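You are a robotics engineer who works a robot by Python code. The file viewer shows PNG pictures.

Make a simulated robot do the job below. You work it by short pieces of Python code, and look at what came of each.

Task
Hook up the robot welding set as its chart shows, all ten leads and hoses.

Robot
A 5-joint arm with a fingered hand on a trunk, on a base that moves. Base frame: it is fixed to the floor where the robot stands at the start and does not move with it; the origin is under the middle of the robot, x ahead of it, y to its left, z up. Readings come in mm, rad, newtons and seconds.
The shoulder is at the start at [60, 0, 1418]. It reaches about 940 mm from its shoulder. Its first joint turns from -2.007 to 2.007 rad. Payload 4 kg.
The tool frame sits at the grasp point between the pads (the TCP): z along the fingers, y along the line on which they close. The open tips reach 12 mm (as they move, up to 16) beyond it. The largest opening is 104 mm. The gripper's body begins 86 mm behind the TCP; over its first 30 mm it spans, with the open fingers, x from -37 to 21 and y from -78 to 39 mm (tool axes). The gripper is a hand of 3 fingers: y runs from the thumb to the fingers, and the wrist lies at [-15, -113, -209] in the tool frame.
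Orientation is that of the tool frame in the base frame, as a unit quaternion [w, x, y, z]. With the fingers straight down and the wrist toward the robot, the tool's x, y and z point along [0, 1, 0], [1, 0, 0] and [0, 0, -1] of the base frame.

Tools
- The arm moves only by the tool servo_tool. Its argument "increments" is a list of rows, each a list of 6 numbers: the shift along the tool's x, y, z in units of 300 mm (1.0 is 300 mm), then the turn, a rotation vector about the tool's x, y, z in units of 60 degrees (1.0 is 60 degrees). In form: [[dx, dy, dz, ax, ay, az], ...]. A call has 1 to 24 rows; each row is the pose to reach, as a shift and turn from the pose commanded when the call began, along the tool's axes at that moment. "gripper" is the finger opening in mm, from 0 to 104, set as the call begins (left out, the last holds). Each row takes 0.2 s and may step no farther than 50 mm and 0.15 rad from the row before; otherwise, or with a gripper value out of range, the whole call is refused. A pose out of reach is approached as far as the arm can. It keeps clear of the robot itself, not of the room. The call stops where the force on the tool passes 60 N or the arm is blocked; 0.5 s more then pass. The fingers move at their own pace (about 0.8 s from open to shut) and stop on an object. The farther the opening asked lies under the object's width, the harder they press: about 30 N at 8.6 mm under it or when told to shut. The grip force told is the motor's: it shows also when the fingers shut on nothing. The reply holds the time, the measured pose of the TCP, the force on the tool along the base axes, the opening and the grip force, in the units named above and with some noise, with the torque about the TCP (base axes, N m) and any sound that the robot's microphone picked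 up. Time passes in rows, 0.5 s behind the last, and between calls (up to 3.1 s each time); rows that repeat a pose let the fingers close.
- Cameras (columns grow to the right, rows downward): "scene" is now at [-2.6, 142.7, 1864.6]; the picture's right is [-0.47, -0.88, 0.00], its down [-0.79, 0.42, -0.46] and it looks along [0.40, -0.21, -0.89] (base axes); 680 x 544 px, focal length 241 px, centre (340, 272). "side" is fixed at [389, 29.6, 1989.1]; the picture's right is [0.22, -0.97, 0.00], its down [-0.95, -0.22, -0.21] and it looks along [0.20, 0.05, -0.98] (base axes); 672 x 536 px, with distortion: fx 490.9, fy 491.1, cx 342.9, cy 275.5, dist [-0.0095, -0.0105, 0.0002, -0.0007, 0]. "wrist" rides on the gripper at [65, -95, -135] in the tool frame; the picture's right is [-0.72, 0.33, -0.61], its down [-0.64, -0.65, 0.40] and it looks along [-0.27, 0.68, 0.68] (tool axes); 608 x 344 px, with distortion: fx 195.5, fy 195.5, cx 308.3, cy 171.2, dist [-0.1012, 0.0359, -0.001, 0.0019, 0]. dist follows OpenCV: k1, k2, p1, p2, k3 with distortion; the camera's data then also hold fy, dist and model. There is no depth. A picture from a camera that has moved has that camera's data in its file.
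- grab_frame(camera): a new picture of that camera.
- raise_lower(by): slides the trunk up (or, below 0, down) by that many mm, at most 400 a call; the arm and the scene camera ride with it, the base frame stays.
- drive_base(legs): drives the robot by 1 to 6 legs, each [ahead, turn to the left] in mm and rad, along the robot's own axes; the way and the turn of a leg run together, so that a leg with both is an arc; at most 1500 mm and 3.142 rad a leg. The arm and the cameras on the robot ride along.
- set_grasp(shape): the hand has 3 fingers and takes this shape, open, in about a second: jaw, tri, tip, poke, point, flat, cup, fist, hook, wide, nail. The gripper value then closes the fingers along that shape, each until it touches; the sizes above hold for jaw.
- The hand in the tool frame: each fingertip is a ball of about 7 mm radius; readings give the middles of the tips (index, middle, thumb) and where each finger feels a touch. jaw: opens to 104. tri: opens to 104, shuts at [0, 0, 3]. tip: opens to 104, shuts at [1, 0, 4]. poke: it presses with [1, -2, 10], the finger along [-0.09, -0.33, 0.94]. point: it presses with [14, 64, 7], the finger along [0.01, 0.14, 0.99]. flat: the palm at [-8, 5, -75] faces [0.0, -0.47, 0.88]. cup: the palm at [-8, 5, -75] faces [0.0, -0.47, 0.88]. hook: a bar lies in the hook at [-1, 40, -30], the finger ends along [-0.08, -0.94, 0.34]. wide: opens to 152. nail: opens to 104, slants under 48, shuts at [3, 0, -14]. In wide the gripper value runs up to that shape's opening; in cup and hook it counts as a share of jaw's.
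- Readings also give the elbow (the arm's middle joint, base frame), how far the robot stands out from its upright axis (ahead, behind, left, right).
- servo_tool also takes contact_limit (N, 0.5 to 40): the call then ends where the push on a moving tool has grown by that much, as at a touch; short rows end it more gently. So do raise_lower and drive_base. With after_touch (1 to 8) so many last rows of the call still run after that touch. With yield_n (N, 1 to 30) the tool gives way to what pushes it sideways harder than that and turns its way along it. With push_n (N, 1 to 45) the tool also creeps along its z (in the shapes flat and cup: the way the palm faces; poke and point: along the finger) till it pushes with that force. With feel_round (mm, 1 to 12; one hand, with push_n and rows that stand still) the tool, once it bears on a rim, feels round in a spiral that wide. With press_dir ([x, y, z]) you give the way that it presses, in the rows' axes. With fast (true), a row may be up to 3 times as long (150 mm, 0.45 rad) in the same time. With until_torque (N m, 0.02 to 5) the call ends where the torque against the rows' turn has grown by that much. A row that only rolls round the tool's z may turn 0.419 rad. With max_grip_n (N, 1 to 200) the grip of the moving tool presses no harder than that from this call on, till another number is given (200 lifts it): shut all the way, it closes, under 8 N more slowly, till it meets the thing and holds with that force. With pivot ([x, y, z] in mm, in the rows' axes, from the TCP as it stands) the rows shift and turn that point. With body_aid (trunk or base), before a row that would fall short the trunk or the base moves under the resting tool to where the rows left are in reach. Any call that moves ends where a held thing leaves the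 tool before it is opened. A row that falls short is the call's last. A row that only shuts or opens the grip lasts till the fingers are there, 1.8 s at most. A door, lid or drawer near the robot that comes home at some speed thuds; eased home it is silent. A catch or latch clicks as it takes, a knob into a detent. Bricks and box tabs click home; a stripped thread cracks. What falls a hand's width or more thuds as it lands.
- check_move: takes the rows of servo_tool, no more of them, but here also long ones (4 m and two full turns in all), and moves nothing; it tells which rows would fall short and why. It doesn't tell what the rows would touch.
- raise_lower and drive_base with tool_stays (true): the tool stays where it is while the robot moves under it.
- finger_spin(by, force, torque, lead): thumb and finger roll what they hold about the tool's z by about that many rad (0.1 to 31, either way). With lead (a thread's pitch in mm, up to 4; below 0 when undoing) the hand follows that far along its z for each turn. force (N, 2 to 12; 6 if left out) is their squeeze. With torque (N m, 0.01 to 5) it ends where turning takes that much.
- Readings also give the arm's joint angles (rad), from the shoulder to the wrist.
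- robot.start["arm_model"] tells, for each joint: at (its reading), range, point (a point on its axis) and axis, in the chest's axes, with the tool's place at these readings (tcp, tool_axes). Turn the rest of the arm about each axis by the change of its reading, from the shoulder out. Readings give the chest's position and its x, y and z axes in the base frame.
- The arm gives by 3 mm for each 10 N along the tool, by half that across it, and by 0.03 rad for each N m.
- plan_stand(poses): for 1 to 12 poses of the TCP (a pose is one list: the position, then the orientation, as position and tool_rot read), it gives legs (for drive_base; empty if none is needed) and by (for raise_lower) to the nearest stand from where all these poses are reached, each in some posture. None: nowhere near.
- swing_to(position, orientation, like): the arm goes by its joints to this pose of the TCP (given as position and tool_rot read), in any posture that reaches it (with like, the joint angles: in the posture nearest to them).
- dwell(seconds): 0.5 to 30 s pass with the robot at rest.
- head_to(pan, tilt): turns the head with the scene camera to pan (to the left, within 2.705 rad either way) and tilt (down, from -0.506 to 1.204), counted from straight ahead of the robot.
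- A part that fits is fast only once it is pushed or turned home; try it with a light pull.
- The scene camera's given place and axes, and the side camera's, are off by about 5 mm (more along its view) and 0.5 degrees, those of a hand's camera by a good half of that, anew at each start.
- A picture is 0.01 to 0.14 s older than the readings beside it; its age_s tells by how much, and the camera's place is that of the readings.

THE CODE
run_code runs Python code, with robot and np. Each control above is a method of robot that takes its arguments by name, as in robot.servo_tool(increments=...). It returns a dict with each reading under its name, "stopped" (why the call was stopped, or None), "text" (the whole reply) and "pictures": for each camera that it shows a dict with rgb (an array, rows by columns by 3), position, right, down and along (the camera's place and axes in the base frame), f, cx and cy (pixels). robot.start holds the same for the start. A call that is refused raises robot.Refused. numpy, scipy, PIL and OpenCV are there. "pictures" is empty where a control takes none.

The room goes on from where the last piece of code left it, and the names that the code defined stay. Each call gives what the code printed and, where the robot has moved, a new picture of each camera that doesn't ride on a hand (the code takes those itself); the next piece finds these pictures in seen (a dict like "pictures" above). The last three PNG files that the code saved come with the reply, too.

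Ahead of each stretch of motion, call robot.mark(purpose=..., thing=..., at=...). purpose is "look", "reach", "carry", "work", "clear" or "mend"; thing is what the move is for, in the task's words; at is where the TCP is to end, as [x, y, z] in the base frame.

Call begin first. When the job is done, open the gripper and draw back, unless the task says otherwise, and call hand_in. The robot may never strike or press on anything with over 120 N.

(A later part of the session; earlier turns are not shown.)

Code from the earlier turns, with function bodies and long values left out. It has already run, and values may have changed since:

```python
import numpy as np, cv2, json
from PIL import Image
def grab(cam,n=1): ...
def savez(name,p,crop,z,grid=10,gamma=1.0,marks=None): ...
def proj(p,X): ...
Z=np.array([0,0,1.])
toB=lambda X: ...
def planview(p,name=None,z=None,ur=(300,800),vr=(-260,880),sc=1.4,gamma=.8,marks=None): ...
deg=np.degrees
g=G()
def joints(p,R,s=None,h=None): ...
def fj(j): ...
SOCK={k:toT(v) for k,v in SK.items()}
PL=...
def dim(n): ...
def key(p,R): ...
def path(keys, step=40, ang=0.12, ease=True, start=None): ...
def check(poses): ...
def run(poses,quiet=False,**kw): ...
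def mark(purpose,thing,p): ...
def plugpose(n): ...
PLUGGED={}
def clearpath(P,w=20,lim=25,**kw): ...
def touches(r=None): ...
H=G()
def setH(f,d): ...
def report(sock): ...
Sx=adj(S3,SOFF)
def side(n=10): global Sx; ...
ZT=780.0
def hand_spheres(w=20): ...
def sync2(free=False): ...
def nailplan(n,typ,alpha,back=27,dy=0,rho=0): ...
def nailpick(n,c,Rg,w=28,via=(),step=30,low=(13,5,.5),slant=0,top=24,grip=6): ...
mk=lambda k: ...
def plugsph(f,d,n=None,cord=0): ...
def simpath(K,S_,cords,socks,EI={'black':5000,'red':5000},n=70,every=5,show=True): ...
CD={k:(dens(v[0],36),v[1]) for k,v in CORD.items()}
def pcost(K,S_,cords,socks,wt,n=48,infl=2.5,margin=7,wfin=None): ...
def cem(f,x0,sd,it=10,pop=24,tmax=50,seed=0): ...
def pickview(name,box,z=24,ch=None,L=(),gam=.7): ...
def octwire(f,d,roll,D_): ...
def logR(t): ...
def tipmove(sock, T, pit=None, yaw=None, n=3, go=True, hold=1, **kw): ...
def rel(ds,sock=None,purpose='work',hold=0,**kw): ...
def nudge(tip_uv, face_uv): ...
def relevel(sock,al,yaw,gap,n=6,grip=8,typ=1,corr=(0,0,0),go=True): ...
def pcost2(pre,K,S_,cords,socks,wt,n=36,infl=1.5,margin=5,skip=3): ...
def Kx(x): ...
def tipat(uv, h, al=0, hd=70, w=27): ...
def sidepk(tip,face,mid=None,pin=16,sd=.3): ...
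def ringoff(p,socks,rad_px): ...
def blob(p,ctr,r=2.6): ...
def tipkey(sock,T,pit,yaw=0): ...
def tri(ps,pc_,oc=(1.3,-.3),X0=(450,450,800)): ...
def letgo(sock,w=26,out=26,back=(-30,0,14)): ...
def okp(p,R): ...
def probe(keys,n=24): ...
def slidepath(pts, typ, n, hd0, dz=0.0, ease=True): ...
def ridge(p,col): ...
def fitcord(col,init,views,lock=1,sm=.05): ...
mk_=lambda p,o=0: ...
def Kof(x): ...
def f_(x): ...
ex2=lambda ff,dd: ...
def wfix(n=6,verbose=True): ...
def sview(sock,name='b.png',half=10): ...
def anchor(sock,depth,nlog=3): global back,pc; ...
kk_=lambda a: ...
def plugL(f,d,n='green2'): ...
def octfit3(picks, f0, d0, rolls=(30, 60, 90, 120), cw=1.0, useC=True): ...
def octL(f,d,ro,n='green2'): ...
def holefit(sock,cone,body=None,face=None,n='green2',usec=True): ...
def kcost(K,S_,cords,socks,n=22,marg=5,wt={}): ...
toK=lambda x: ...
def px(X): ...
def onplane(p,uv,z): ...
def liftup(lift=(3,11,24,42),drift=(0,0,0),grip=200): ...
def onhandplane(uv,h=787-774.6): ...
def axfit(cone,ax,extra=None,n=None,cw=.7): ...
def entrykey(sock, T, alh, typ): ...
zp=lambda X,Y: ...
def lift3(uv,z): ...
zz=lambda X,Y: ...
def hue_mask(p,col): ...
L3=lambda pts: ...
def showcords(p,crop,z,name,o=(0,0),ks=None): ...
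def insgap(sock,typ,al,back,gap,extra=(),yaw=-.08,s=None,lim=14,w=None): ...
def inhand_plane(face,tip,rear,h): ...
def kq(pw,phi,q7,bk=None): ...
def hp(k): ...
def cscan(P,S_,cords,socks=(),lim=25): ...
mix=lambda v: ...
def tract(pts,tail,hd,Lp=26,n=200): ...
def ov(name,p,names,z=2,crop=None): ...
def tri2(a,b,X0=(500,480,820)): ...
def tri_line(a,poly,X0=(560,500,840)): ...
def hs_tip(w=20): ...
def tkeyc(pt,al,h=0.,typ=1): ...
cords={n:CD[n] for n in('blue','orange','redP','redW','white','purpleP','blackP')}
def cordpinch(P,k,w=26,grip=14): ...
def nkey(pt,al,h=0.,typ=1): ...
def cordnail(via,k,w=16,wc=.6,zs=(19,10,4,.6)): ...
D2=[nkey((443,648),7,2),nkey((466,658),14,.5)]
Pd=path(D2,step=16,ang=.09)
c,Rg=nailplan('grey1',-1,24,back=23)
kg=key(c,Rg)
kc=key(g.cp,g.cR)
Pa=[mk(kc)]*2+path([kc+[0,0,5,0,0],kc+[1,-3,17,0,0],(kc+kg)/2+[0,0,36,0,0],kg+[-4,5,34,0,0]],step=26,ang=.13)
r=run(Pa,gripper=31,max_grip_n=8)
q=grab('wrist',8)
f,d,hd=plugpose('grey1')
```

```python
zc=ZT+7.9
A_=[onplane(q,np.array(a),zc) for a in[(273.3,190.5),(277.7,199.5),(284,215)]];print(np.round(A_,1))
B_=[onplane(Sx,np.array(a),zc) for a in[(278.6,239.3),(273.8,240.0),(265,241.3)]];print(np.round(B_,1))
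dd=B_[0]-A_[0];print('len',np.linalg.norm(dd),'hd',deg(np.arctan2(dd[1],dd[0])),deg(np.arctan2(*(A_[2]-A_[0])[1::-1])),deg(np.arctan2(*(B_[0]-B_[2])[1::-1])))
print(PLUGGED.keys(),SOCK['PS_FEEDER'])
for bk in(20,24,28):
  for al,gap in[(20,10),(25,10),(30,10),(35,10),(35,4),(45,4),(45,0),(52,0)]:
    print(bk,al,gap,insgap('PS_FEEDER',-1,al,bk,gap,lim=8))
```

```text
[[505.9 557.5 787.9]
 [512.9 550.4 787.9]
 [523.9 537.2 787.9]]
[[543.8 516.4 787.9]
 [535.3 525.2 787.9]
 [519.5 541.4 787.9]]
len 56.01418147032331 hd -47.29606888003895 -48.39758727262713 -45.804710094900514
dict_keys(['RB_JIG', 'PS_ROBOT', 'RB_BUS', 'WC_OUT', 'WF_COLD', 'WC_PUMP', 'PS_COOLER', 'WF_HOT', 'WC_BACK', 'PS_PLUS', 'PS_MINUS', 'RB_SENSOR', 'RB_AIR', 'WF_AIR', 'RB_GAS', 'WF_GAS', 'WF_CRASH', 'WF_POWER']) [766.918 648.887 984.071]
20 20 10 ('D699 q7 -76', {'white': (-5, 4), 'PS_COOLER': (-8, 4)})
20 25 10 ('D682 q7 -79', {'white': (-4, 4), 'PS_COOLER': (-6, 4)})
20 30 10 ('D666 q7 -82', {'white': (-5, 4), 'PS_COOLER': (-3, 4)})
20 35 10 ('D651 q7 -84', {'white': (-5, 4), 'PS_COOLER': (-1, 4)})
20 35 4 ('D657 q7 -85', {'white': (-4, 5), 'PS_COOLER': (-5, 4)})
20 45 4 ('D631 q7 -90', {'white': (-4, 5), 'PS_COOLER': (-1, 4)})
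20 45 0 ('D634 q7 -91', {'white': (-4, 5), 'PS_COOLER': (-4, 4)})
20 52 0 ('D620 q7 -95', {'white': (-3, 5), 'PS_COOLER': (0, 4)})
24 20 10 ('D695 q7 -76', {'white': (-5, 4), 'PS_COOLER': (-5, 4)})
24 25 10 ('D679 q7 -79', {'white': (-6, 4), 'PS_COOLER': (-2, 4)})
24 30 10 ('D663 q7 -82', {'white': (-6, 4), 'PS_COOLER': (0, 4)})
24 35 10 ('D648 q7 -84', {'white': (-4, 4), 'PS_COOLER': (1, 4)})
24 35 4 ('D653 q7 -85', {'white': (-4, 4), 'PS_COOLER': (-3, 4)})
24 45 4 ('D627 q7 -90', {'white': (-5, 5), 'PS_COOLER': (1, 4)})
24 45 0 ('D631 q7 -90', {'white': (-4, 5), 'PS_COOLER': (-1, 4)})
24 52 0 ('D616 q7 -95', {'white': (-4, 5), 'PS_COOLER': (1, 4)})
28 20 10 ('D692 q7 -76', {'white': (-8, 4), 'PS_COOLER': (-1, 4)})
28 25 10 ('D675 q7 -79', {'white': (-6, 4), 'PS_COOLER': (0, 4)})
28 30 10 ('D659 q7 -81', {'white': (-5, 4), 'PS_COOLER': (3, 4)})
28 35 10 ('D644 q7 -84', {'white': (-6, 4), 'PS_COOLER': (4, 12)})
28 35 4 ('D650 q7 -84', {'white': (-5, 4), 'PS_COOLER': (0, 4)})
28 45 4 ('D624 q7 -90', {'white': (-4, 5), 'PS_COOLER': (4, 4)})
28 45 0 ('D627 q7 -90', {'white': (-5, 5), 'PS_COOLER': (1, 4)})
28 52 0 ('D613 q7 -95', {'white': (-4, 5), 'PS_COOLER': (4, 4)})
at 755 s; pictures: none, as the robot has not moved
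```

```python
PL['grey1']=(535.6,525.0,-47.2)
for yaw in(-.4,-.25,-.08,.1):
  for al,gap in[(30,10),(40,10),(40,0),(48,0)]:
    try:print(yaw,al,gap,insgap('PS_FEEDER',-1,al,26,gap,yaw=yaw,lim=8))
    except Exception as e:print(yaw,al,e)
for al in(28,34,40):
    c,Rg=nailplan('grey1',-1,al,back=26);print(cscan([(c,Rg)],hand_spheres(34),cords,lim=30))
```

```text
-0.4 30 10 ('D704 q7 -96', {'white': (-1, 4), 'PS_COOLER': (1, 12)})
-0.4 40 10 ('D675 q7 -102', {'white': (1, 4), 'PS_COOLER': (6, 11)})
-0.4 40 0 ('D684 q7 -102', {'white': (0, 5), 'PS_COOLER': (1, 12), 'PS': (6, 18)})
-0.4 48 0 ('D664 q7 -108', {'white': (2, 5), 'PS_COOLER': (4, 12), 'PS': (7, 18)})
-0.25 30 10 ('D684 q7 -90', {'white': (-4, 4), 'PS_COOLER': (1, 12)})
-0.25 40 10 ('D655 q7 -96', {'white': (-2, 5), 'PS_COOLER': (4, 11)})
-0.25 40 0 ('D663 q7 -96', {'white': (-3, 5), 'PS_COOLER': (1, 12)})
-0.25 48 0 ('D643 q7 -101', {'white': (-1, 5), 'PS_COOLER': (2, 12)})
-0.08 30 10 ('D661 q7 -81', {'white': (-5, 4), 'PS_COOLER': (1, 4)})
-0.08 40 10 ('D633 q7 -87', {'white': (-5, 4), 'PS_COOLER': (5, 11)})
-0.08 40 0 ('D641 q7 -87', {'white': (-3, 5), 'PS_COOLER': (-2, 4)})
-0.08 48 0 ('D623 q7 -92', {'white': (-5, 5), 'PS_COOLER': (1, 4)})
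0.1 30 10 ('D639 q7 -72', {'white': (-3, 4), 'PS_COOLER': (-4, 4)})
0.1 40 10 ('D613 q7 -76', {'white': (-5, 4), 'PS_COOLER': (-1, 4)})
0.1 40 0 ('D622 q7 -76', {'white': (-2, 4), 'PS_COOLER': (-7, 4)})
0.1 48 0 ('D605 q7 -80', {'white': (-2, 4), 'PS_COOLER': (-6, 4)})
alpha 28.0 turn 16.7 D510 r339 radial28 j1 56 j2 1.53 j4 1.72 j6 -0.90 roll-41 pitch45 TCP [525.5 539.6 777.3]
{'blue': (23, 0, 28), 'redP': (27, 0, 18), 'table': (1, 0, 15)}
alpha 34.0 turn 21.8 D509 r328 radial28 j1 57 j2 1.56 j4 1.72 j6 -0.99 roll-48 pitch41 TCP [527.  539.8 778.1]
{'blue': (20, 0, 28), 'redP': (26, 0, 18), 'table': (1, 0, 15)}
alpha 40.0 turn 26.1 D511 r317 radial28 j1 57 j2 1.59 j4 1.72 j6 -1.08 roll-54 pitch38 TCP [528.3 540.1 779. ]
{'blue': (16, 0, 29), 'redP': (26, 0, 18), 'table': (1, 0, 15)}
at 755 s; pictures: none, as the robot has not moved
```

```python
c,Rg=nailplan('grey1',-1,33,back=26)
r=nailpick('grey1',c,Rg,w=36,step=22,top=20,low=(11,4.5,.3),grip=7)
print(r['fingertips'],touches())
q=grab('wrist',8);side(12);savez('a.png',q,(265,150,345,240),11,gamma=.7,grid=5);savez('b.png',Sx,(250,226,290,256),24,gamma=.7,grid=5)
```

```text
alpha 33.0 turn 21.0 D509 r330 radial28 j1 57 j2 1.55 j4 1.72 j6 -0.97 roll-47 pitch42 TCP [526.7 539.8 778. ]
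t 755.8 p [526.5 539.4 778.1] F [ 0.5 -0.6  0.4] open 36.1 grip 0.0 stop None ['stops so far: 1'] touch [None, None, None]
  at table F [ 0.5 -0.6  0.4] z 778.1 plan 778.0 [None, None, None]
t 756.7 p [526.2 540.2 778.1] F [ 1.1 -0.6  2.4] open 36.1 grip 0.0 stop None ['mean force: [0.14, -0.54, 1.76]', 'stops so far: 1'] touch [[4.6, 20.8, -7.6], None, None]
  pressed F [ 0.3 -0.4  1.8] z 778.1 [array([ 4.6, 20.8, -7.6]), None, None]
t 758.0 p [526.8 540.  778.5] F [0.9 2.5 4.6] open 22.0 grip 0.0 stop None ['mean force: [0.97, 0.73, 3.62]', 'stops so far: 1'] touch [[6.9, 7.0, -8.2], None, None]
[[2.6, 11.9, -14.4], [-8.4, -4.4, -48.0], [2.0, -24.4, -14.9]] [array([ 6.9,  7. , -8.2]), None, None]
at 758 s; pictures: scene, side, a.png, b.png
```

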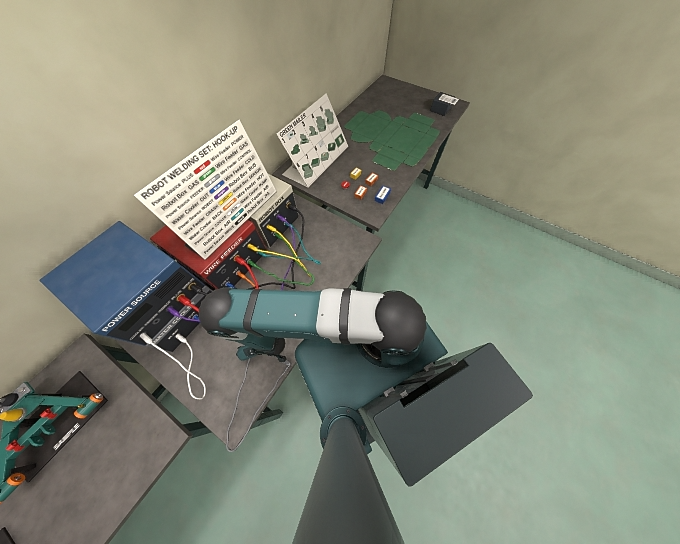

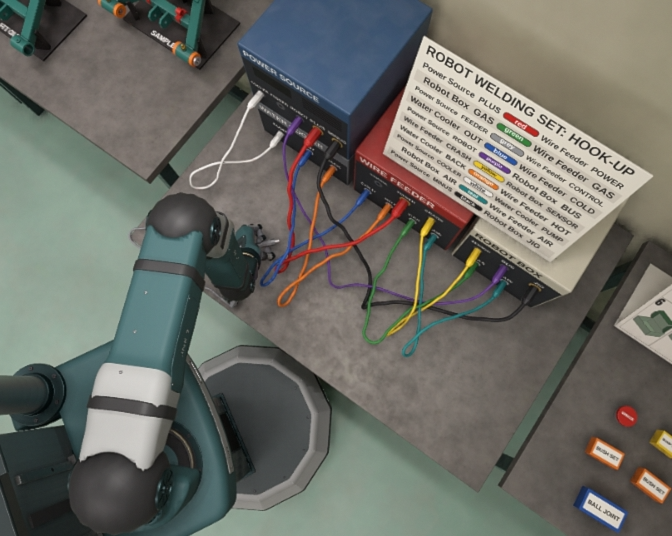

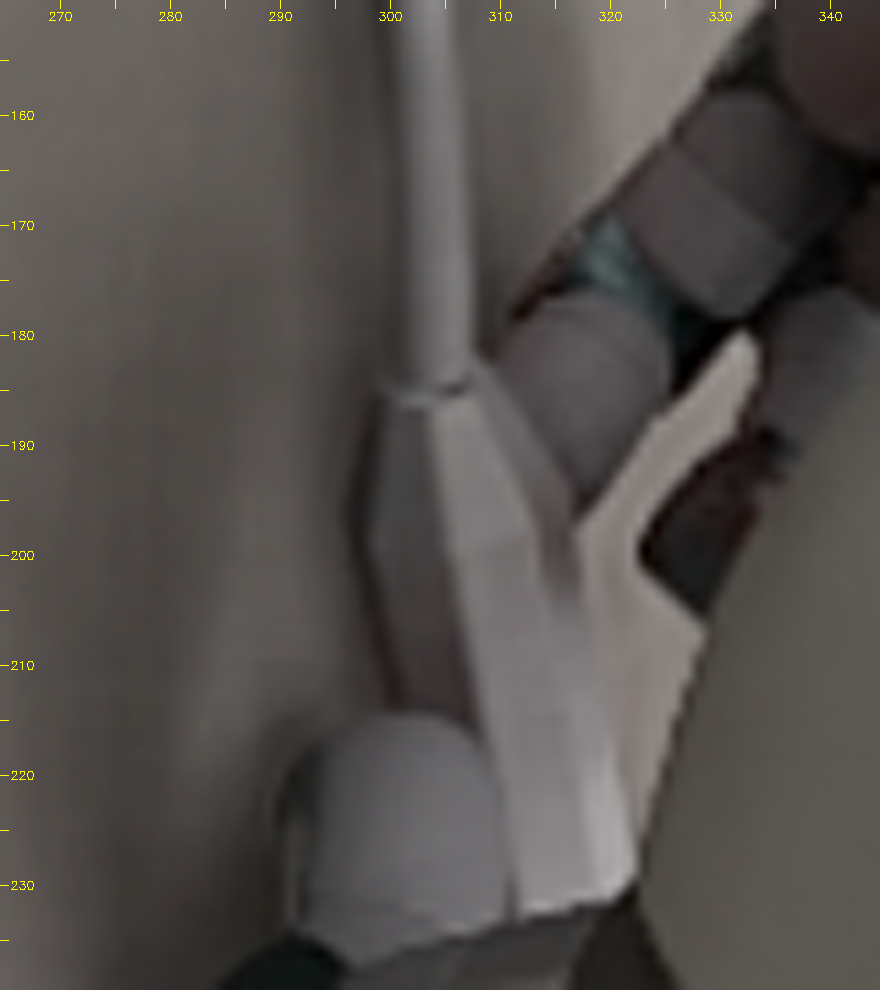

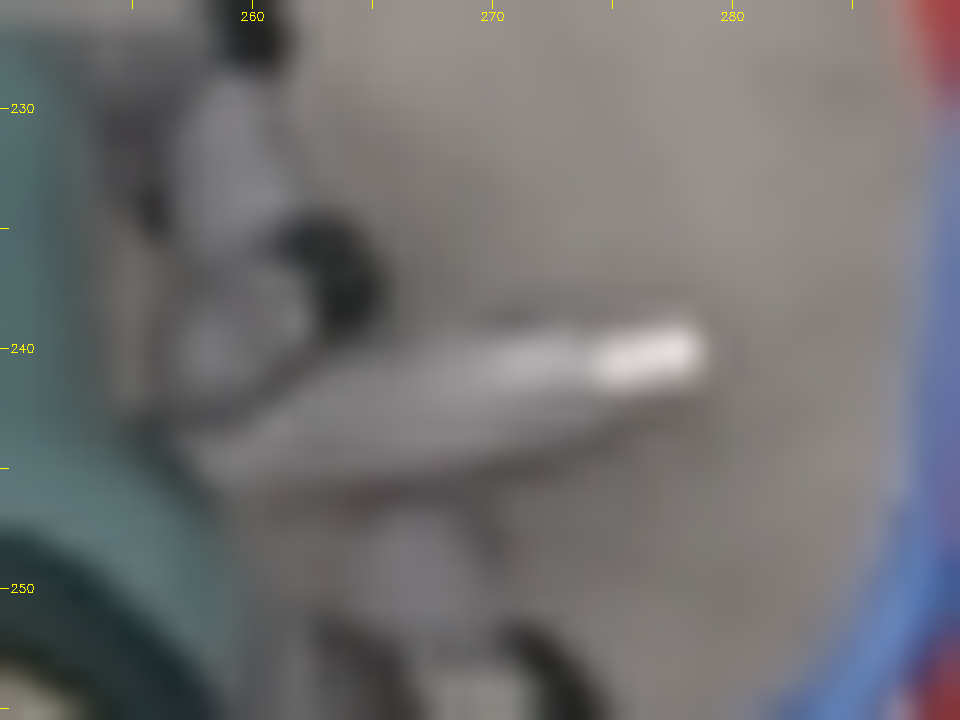

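```python
pd=[float(x) for x in g.cR.T@-Z]
r=run([(g.cp,g.cR)]*2,gripper=0,max_grip_n=8,push_n=2,press_dir=pd);sync2();print(r['fingertips'],touches())
q=grab('wrist',8);side(12);savez('a.png',q,(265,150,345,240),11,gamma=.7,grid=5);savez('b.png',Sx,(250,226,290,256),24,gamma=.7,grid=5)
```

```text
t 759.5 p [526.7 540.3 778.1] F [-0.4 -1.2  3.3] open 10.7 grip 8.2 stop None ['mean force: [-0.74, -0.95, 3.63]', 'stops so far: 1'] touch [[3.5, 2.1, -10.9], None, [0.8, -14.0, -10.7]]
[[4.6, 7.0, -13.3], [-7.2, -4.3, -54.9], [1.6, -20.0, -13.5]] [array([  3.5,   2.1, -10.9]), None, array([  0.8, -14. , -10.7])]
at 759 s; pictures: scene, side, a.png, b.png
```

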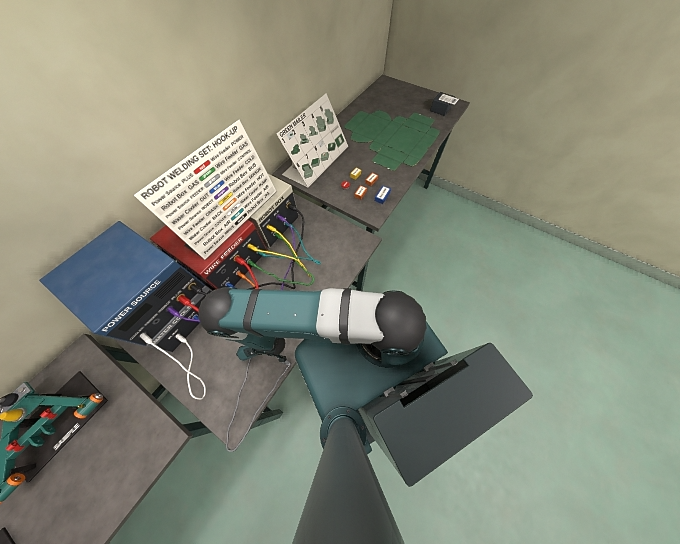

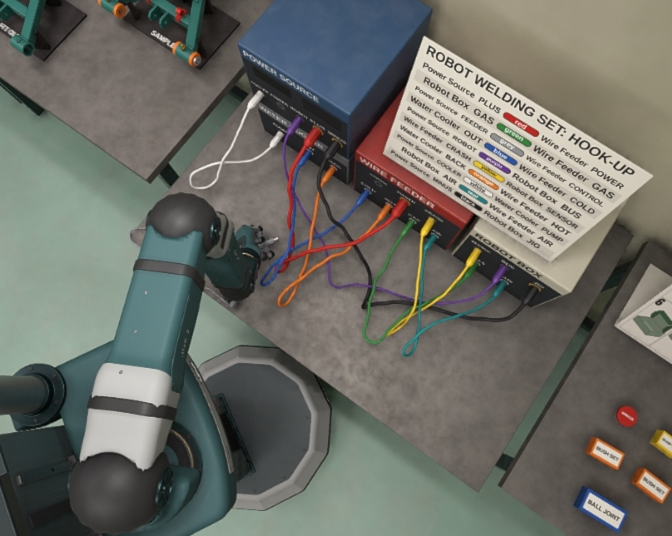

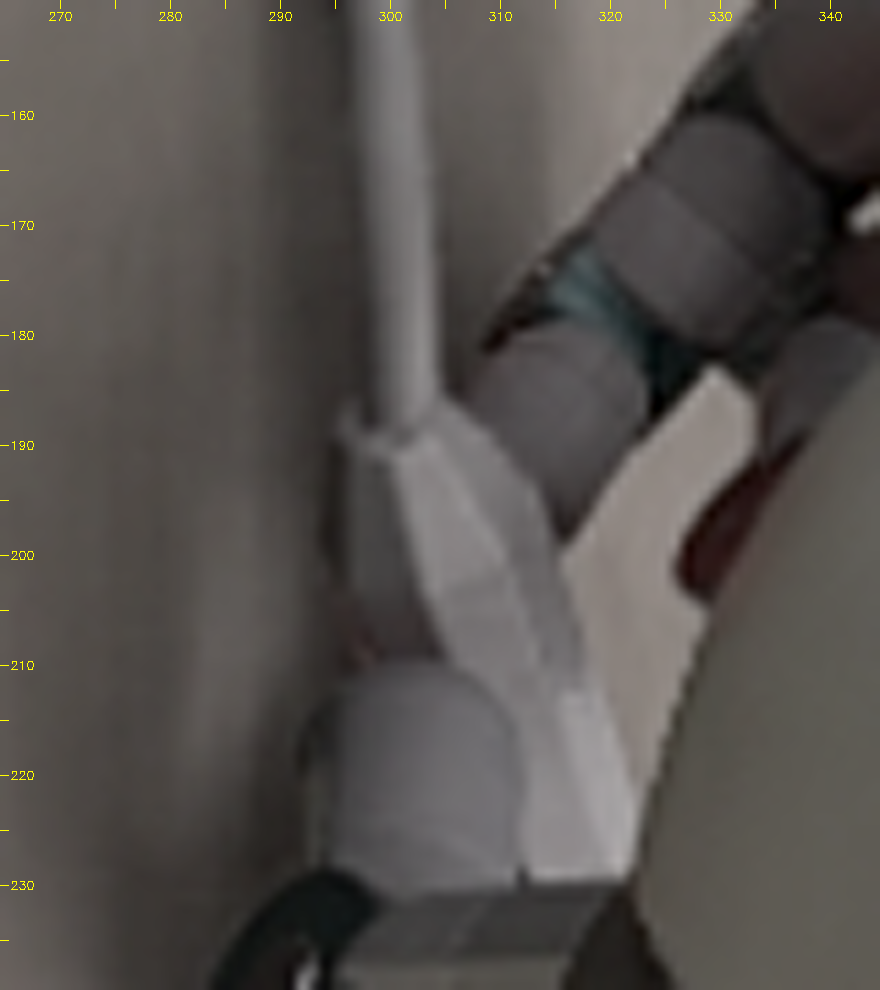

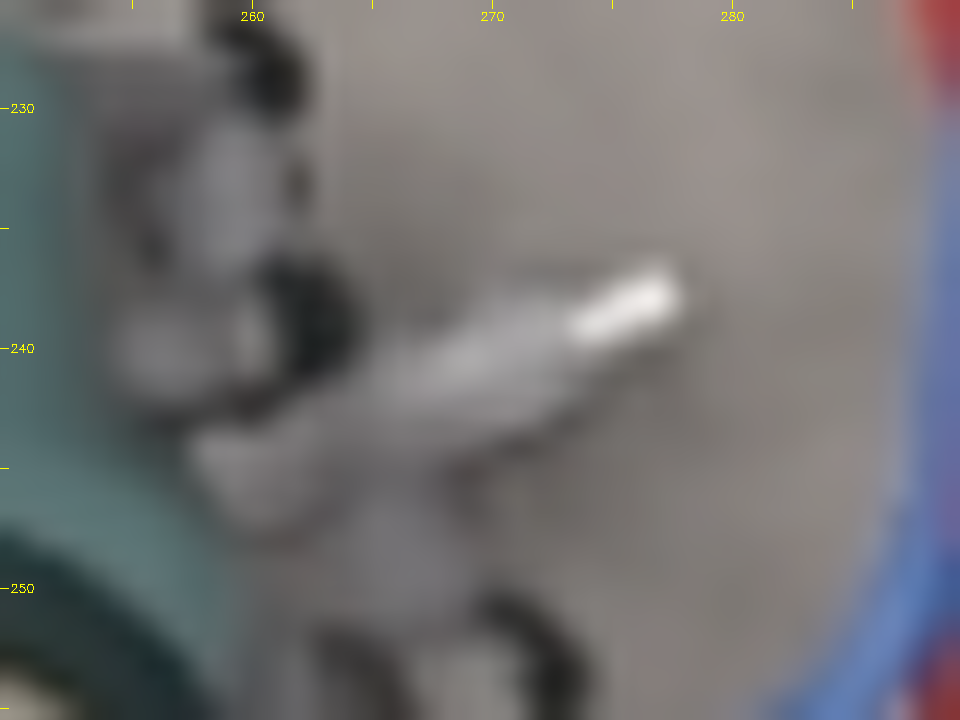

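```python
f,d=axfit((301,187.5),[(305,198),(310.5,213)],extra=sidepk(np.array((277.4,237.4)),np.array((273,239.7)),np.array((266,243.)),pin=12))
r=liftup(lift=(3,11,24,42),drift=(-6,12,0),grip=16);print(touches())
q=grab('wrist',12);side(20);savez('a.png',q,(265,150,345,240),11,gamma=.7,grid=5)
setH(f,d)
ctr=proj(Sx,toB(g.p)).ravel();savez('b.png',Sx,(ctr[0]-18,ctr[1]-16,ctr[0]+22,ctr[1]+14),24,gamma=.7,grid=5)
```

```text
res [ 0.2  0.4  0.9  1.7 -0.4 -0.7 -2.8  0.   1.  -0.8 -0.7 -0.3 -2.4]
in hand [-15.9  -7.4  -1.5] [-0.835 -0.098  0.542] alpha 32.8 back 20.2 pitch -0.0 heading -31.9
t 761.2 p [518.9 550.7 819.2] F [0.5 0.1 0. ] open 10.6 grip 7.0 stop None ['stops so far: 1'] touch [[4.6, 1.9, -14.2], None, [1.6, -13.8, -13.4]]
   off [-1.8 -0.5 -1. ] [ 0.06  0.18 -0.05]
[[4.9, 6.0, -15.5], [-7.9, -3.3, -59.2], [2.2, -18.7, -14.9]]
[array([  4.6,   1.9, -14.2]), None, array([  1.6, -13.8, -13.4])]
at 761 s; pictures: scene, side, a.png, b.png
```

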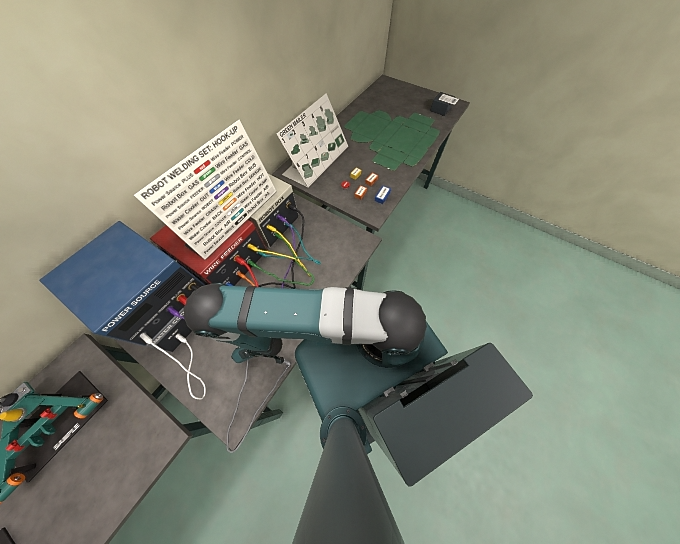

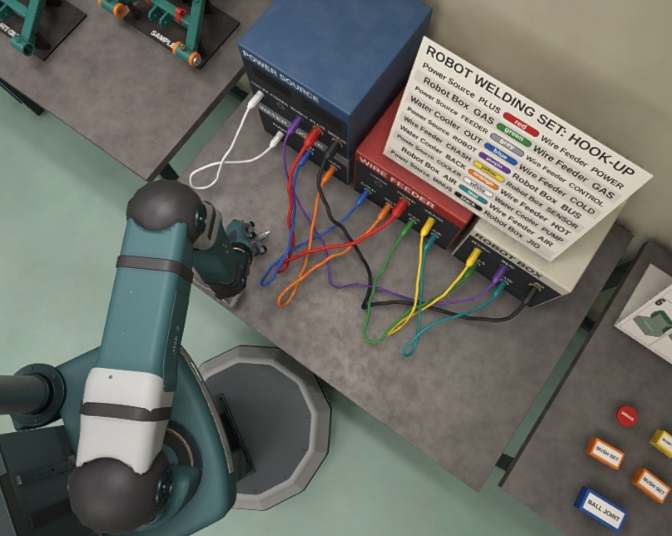

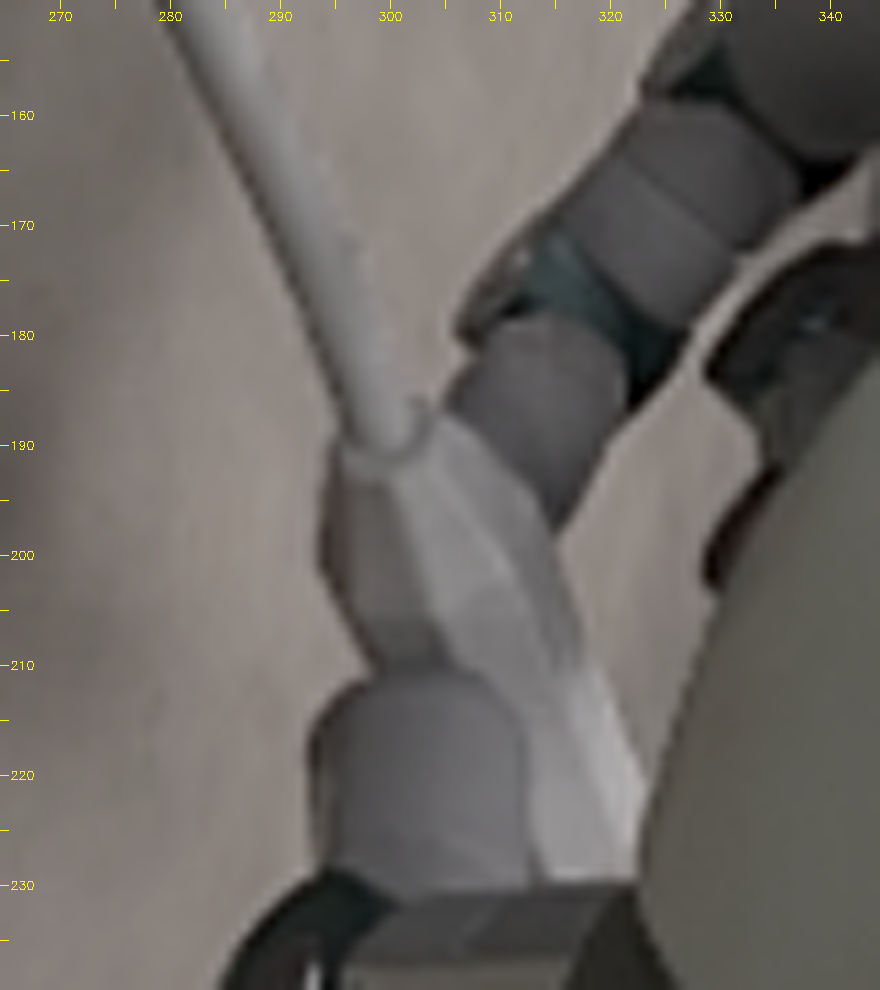

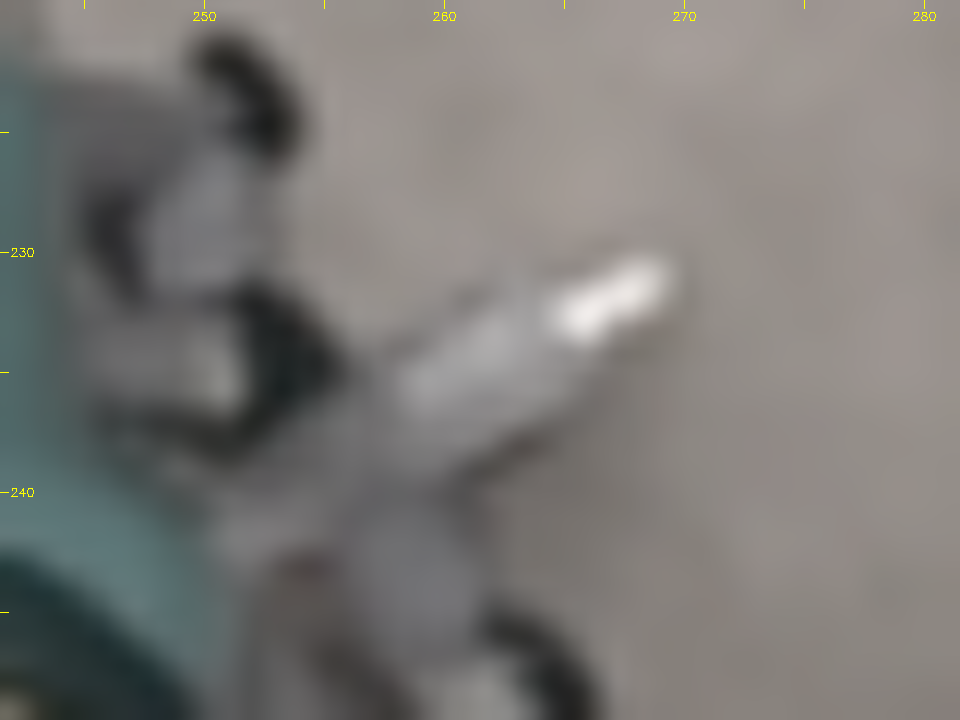

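```python
f,d=axfit((299.7,189.3),[(303.6,198.3),(308.3,210)],extra=sidepk(np.array((269.1,231.)),np.array((264.6,233.3)),np.array((258.3,236.7)),pin=12));setH(f,d)
f2,d2=axfit((299.7,189.3),[(303.6,198.3),(308.3,210)])
print([ (l['t'],l['gripper_width'],l['finger_force']) for l in g.log[-4:]])
```

```text
res [-0.1  0.7  0.2 -1.1 -0.7 -1.7  0.4  0.  -0.1  0.8 -0.8 -0.5  1.6]
in hand [-15.6  -3.9  -1.2] [-0.837  0.035  0.546] alpha 33.1 back 22.6 pitch -0.3 heading -22.6
res [ 0.1 -0.1  0.2  0.  -0.1 -0.1 -0.2  0. ]
in hand [  3.3  -6.  -14.3] [-0.597  0.356  0.719] alpha 45.9 back -0.5 pitch -16.3 heading -2.9
[(756.7, 36.1, 0.0), (758.0, 22.0, 0.0), (759.5, 10.7, 8.2), (761.2, 10.6, 7.0)]
at 761 s; pictures: none, as the robot has not moved
```

```python
H.d=H.d*[1,0,1]+[0,-.03,0];H.d/=np.linalg.norm(H.d);H.f=np.array([-15.7,-5.6,-1.3])
sock='PS_FEEDER';kc=key(g.cp,g.cR)
kp=entrykey(sock,(-16,0,2),35,-1);kq_=entrykey(sock,(-80,-4,8),35,-1)
print(kc.round(2),kq_.round(2),kp.round(2),fj(joints(*mk(kp))))
ka=kc*.75+kq_*.25;ka[:3]=(520,585,890);kb=kc*.35+kq_*.65;kb[:3]=(575,632,968)
P=path([ka,kb,kq_,kp],step=36)
S_=np.vstack([hand_spheres(10),plugsph(H.f,H.d)])
allc={n:CD[n] for n in('blue','orange','redP','redW','white','purpleP','blackP')}
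print(len(P),check(P).split('\n')[0],cscan(P,S_,allc,['PS_COOLER','PS_ROBOT','PS_PLUS'],lim=35));print(clearpath(P,10,lim=30))
for p_ in P:print(p_[0].round(),fj(joints(*p_)))
```

```text
[520.72 551.21 820.21   0.73  -0.82] [662.65 644.94 980.38   1.03  -1.37] [726.65 648.7  974.38   1.04  -1.41] D629 r607 radial30 j1 58 j2 1.26 j4 1.12 j6 0.23 roll-81 pitch60
12 every row is in reach {'white': (-8, 11, 4), 'PS_COOLER': (5, 11, 11), 'purpleP': (24, 11, 18), 'PS_ROBOT': (20, 11, 18), 'panel': (16, 11, 38)}
{'PS_ROBOT': (19.4, 18, 11), 'PS_COOLER': (4.3, 11, 11)}
[520. 558. 836.] D469 r336 radial30 j1 59 j2 1.38 j4 1.88 j6 -0.94 roll-49 pitch43
[520. 572. 865.] D455 r347 radial32 j1 61 j2 1.28 j4 1.94 j6 -0.87 roll-52 pitch45
[520. 587. 894.] D446 r360 radial34 j1 62 j2 1.19 j4 1.97 j6 -0.78 roll-55 pitch47
[529. 602. 921.] D446 r380 radial35 j1 63 j2 1.10 j4 1.97 j6 -0.66 roll-59 pitch48
[545. 616. 945.] D455 r407 radial35 j1 64 j2 1.04 j4 1.94 j6 -0.53 roll-62 pitch50
[567. 629. 964.] D474 r438 radial35 j1 64 j2 1.01 j4 1.86 j6 -0.39 roll-66 pitch52
[596. 637. 973.] D504 r475 radial34 j1 63 j2 1.02 j4 1.75 j6 -0.24 roll-71 pitch55
[628. 642. 978.] D535 r511 radial33 j1 62 j2 1.05 j4 1.61 j6 -0.09 roll-75 pitch57
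[660. 645. 980.] D566 r544 radial32 j1 61 j2 1.10 j4 1.47 j6 0.03 roll-78 pitch59
[692. 647. 979.] D596 r575 radial31 j1 59 j2 1.17 j4 1.31 j6 0.13 roll-80 pitch59
[716. 648. 976.] D618 r597 radial30 j1 59 j2 1.23 j4 1.18 j6 0.20 roll-81 pitch60
[727. 649. 974.] D629 r607 radial30 j1 58 j2 1.26 j4 1.12 j6 0.23 roll-81 pitch60
at 761 s; pictures: scene, side
```

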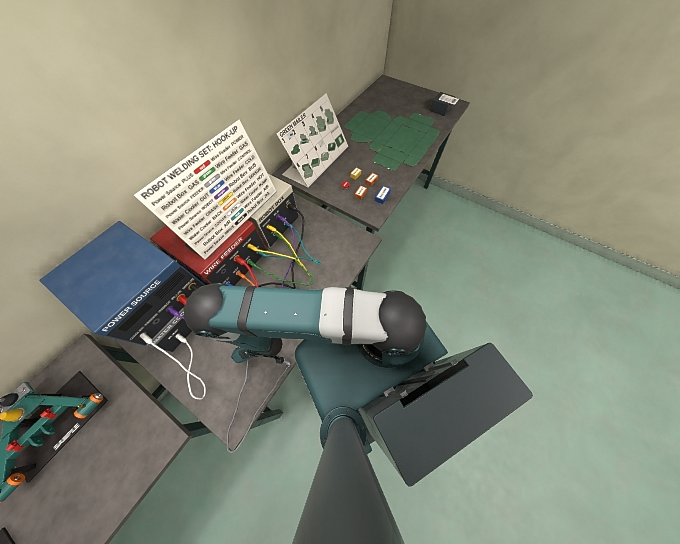

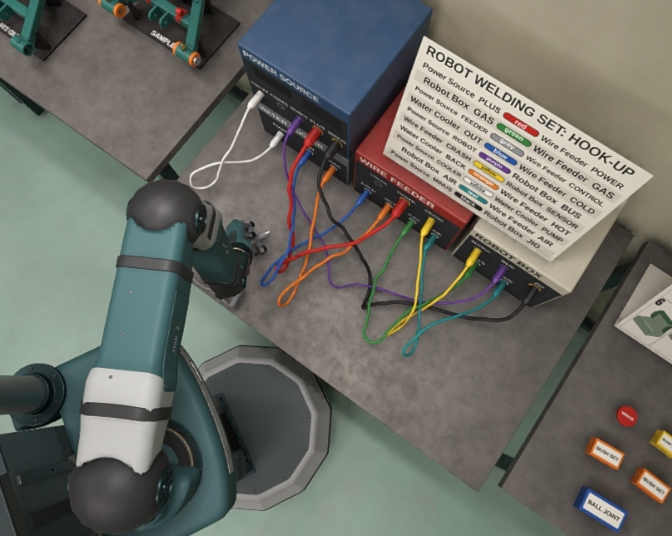

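```python
kp=entrykey(sock,(-20,-2,3),35,-1);kq_=entrykey(sock,(-80,-8,12),35,-1)
P=path([ka,kb,kq_,kp],step=32)
mark('carry','grey lead',kp[:3]);r=run(P,gripper=0,max_grip_n=18);print(r['fingertips'],touches())
wfix();report(sock);side(24)
Image.fromarray(cv2.resize(q['rgb'],None,fx=2,fy=2,interpolation=cv2.INTER_CUBIC)).save('c.png')
savez('a.png',q,(275,160,365,250),10,gamma=.7,grid=5);sview(sock,'b.png',half=14)
```

```text
t 764.2 p [722.3 645.  975.4] F [-0.8 -0.7  0.2] open 7.7 grip 8.1 stop None ['stops so far: 1'] touch [[4.6, 2.6, -12.5], None, [0.6, -12.0, -12.0]]
   off [-0.4 -1.7  0. ] [-0.23 -0.14  0.09]
[[5.3, 7.4, -12.8], [-7.9, -3.3, -59.2], [1.3, -17.1, -12.9]] [array([  4.6,   2.6, -12.5]), None, array([  0.6, -12. , -12. ])]
camfix2 pts 125 [ 1.91 -0.81  1.24] sd [0.2  0.4  0.28] rms px 0.19 bias -0.19
tip-socket [-19.9  -1.3   3.4] face gap 31.9 yaw 0.9 pitch 1.8
at 764 s; pictures: scene, side, c.png, a.png, b.png
```

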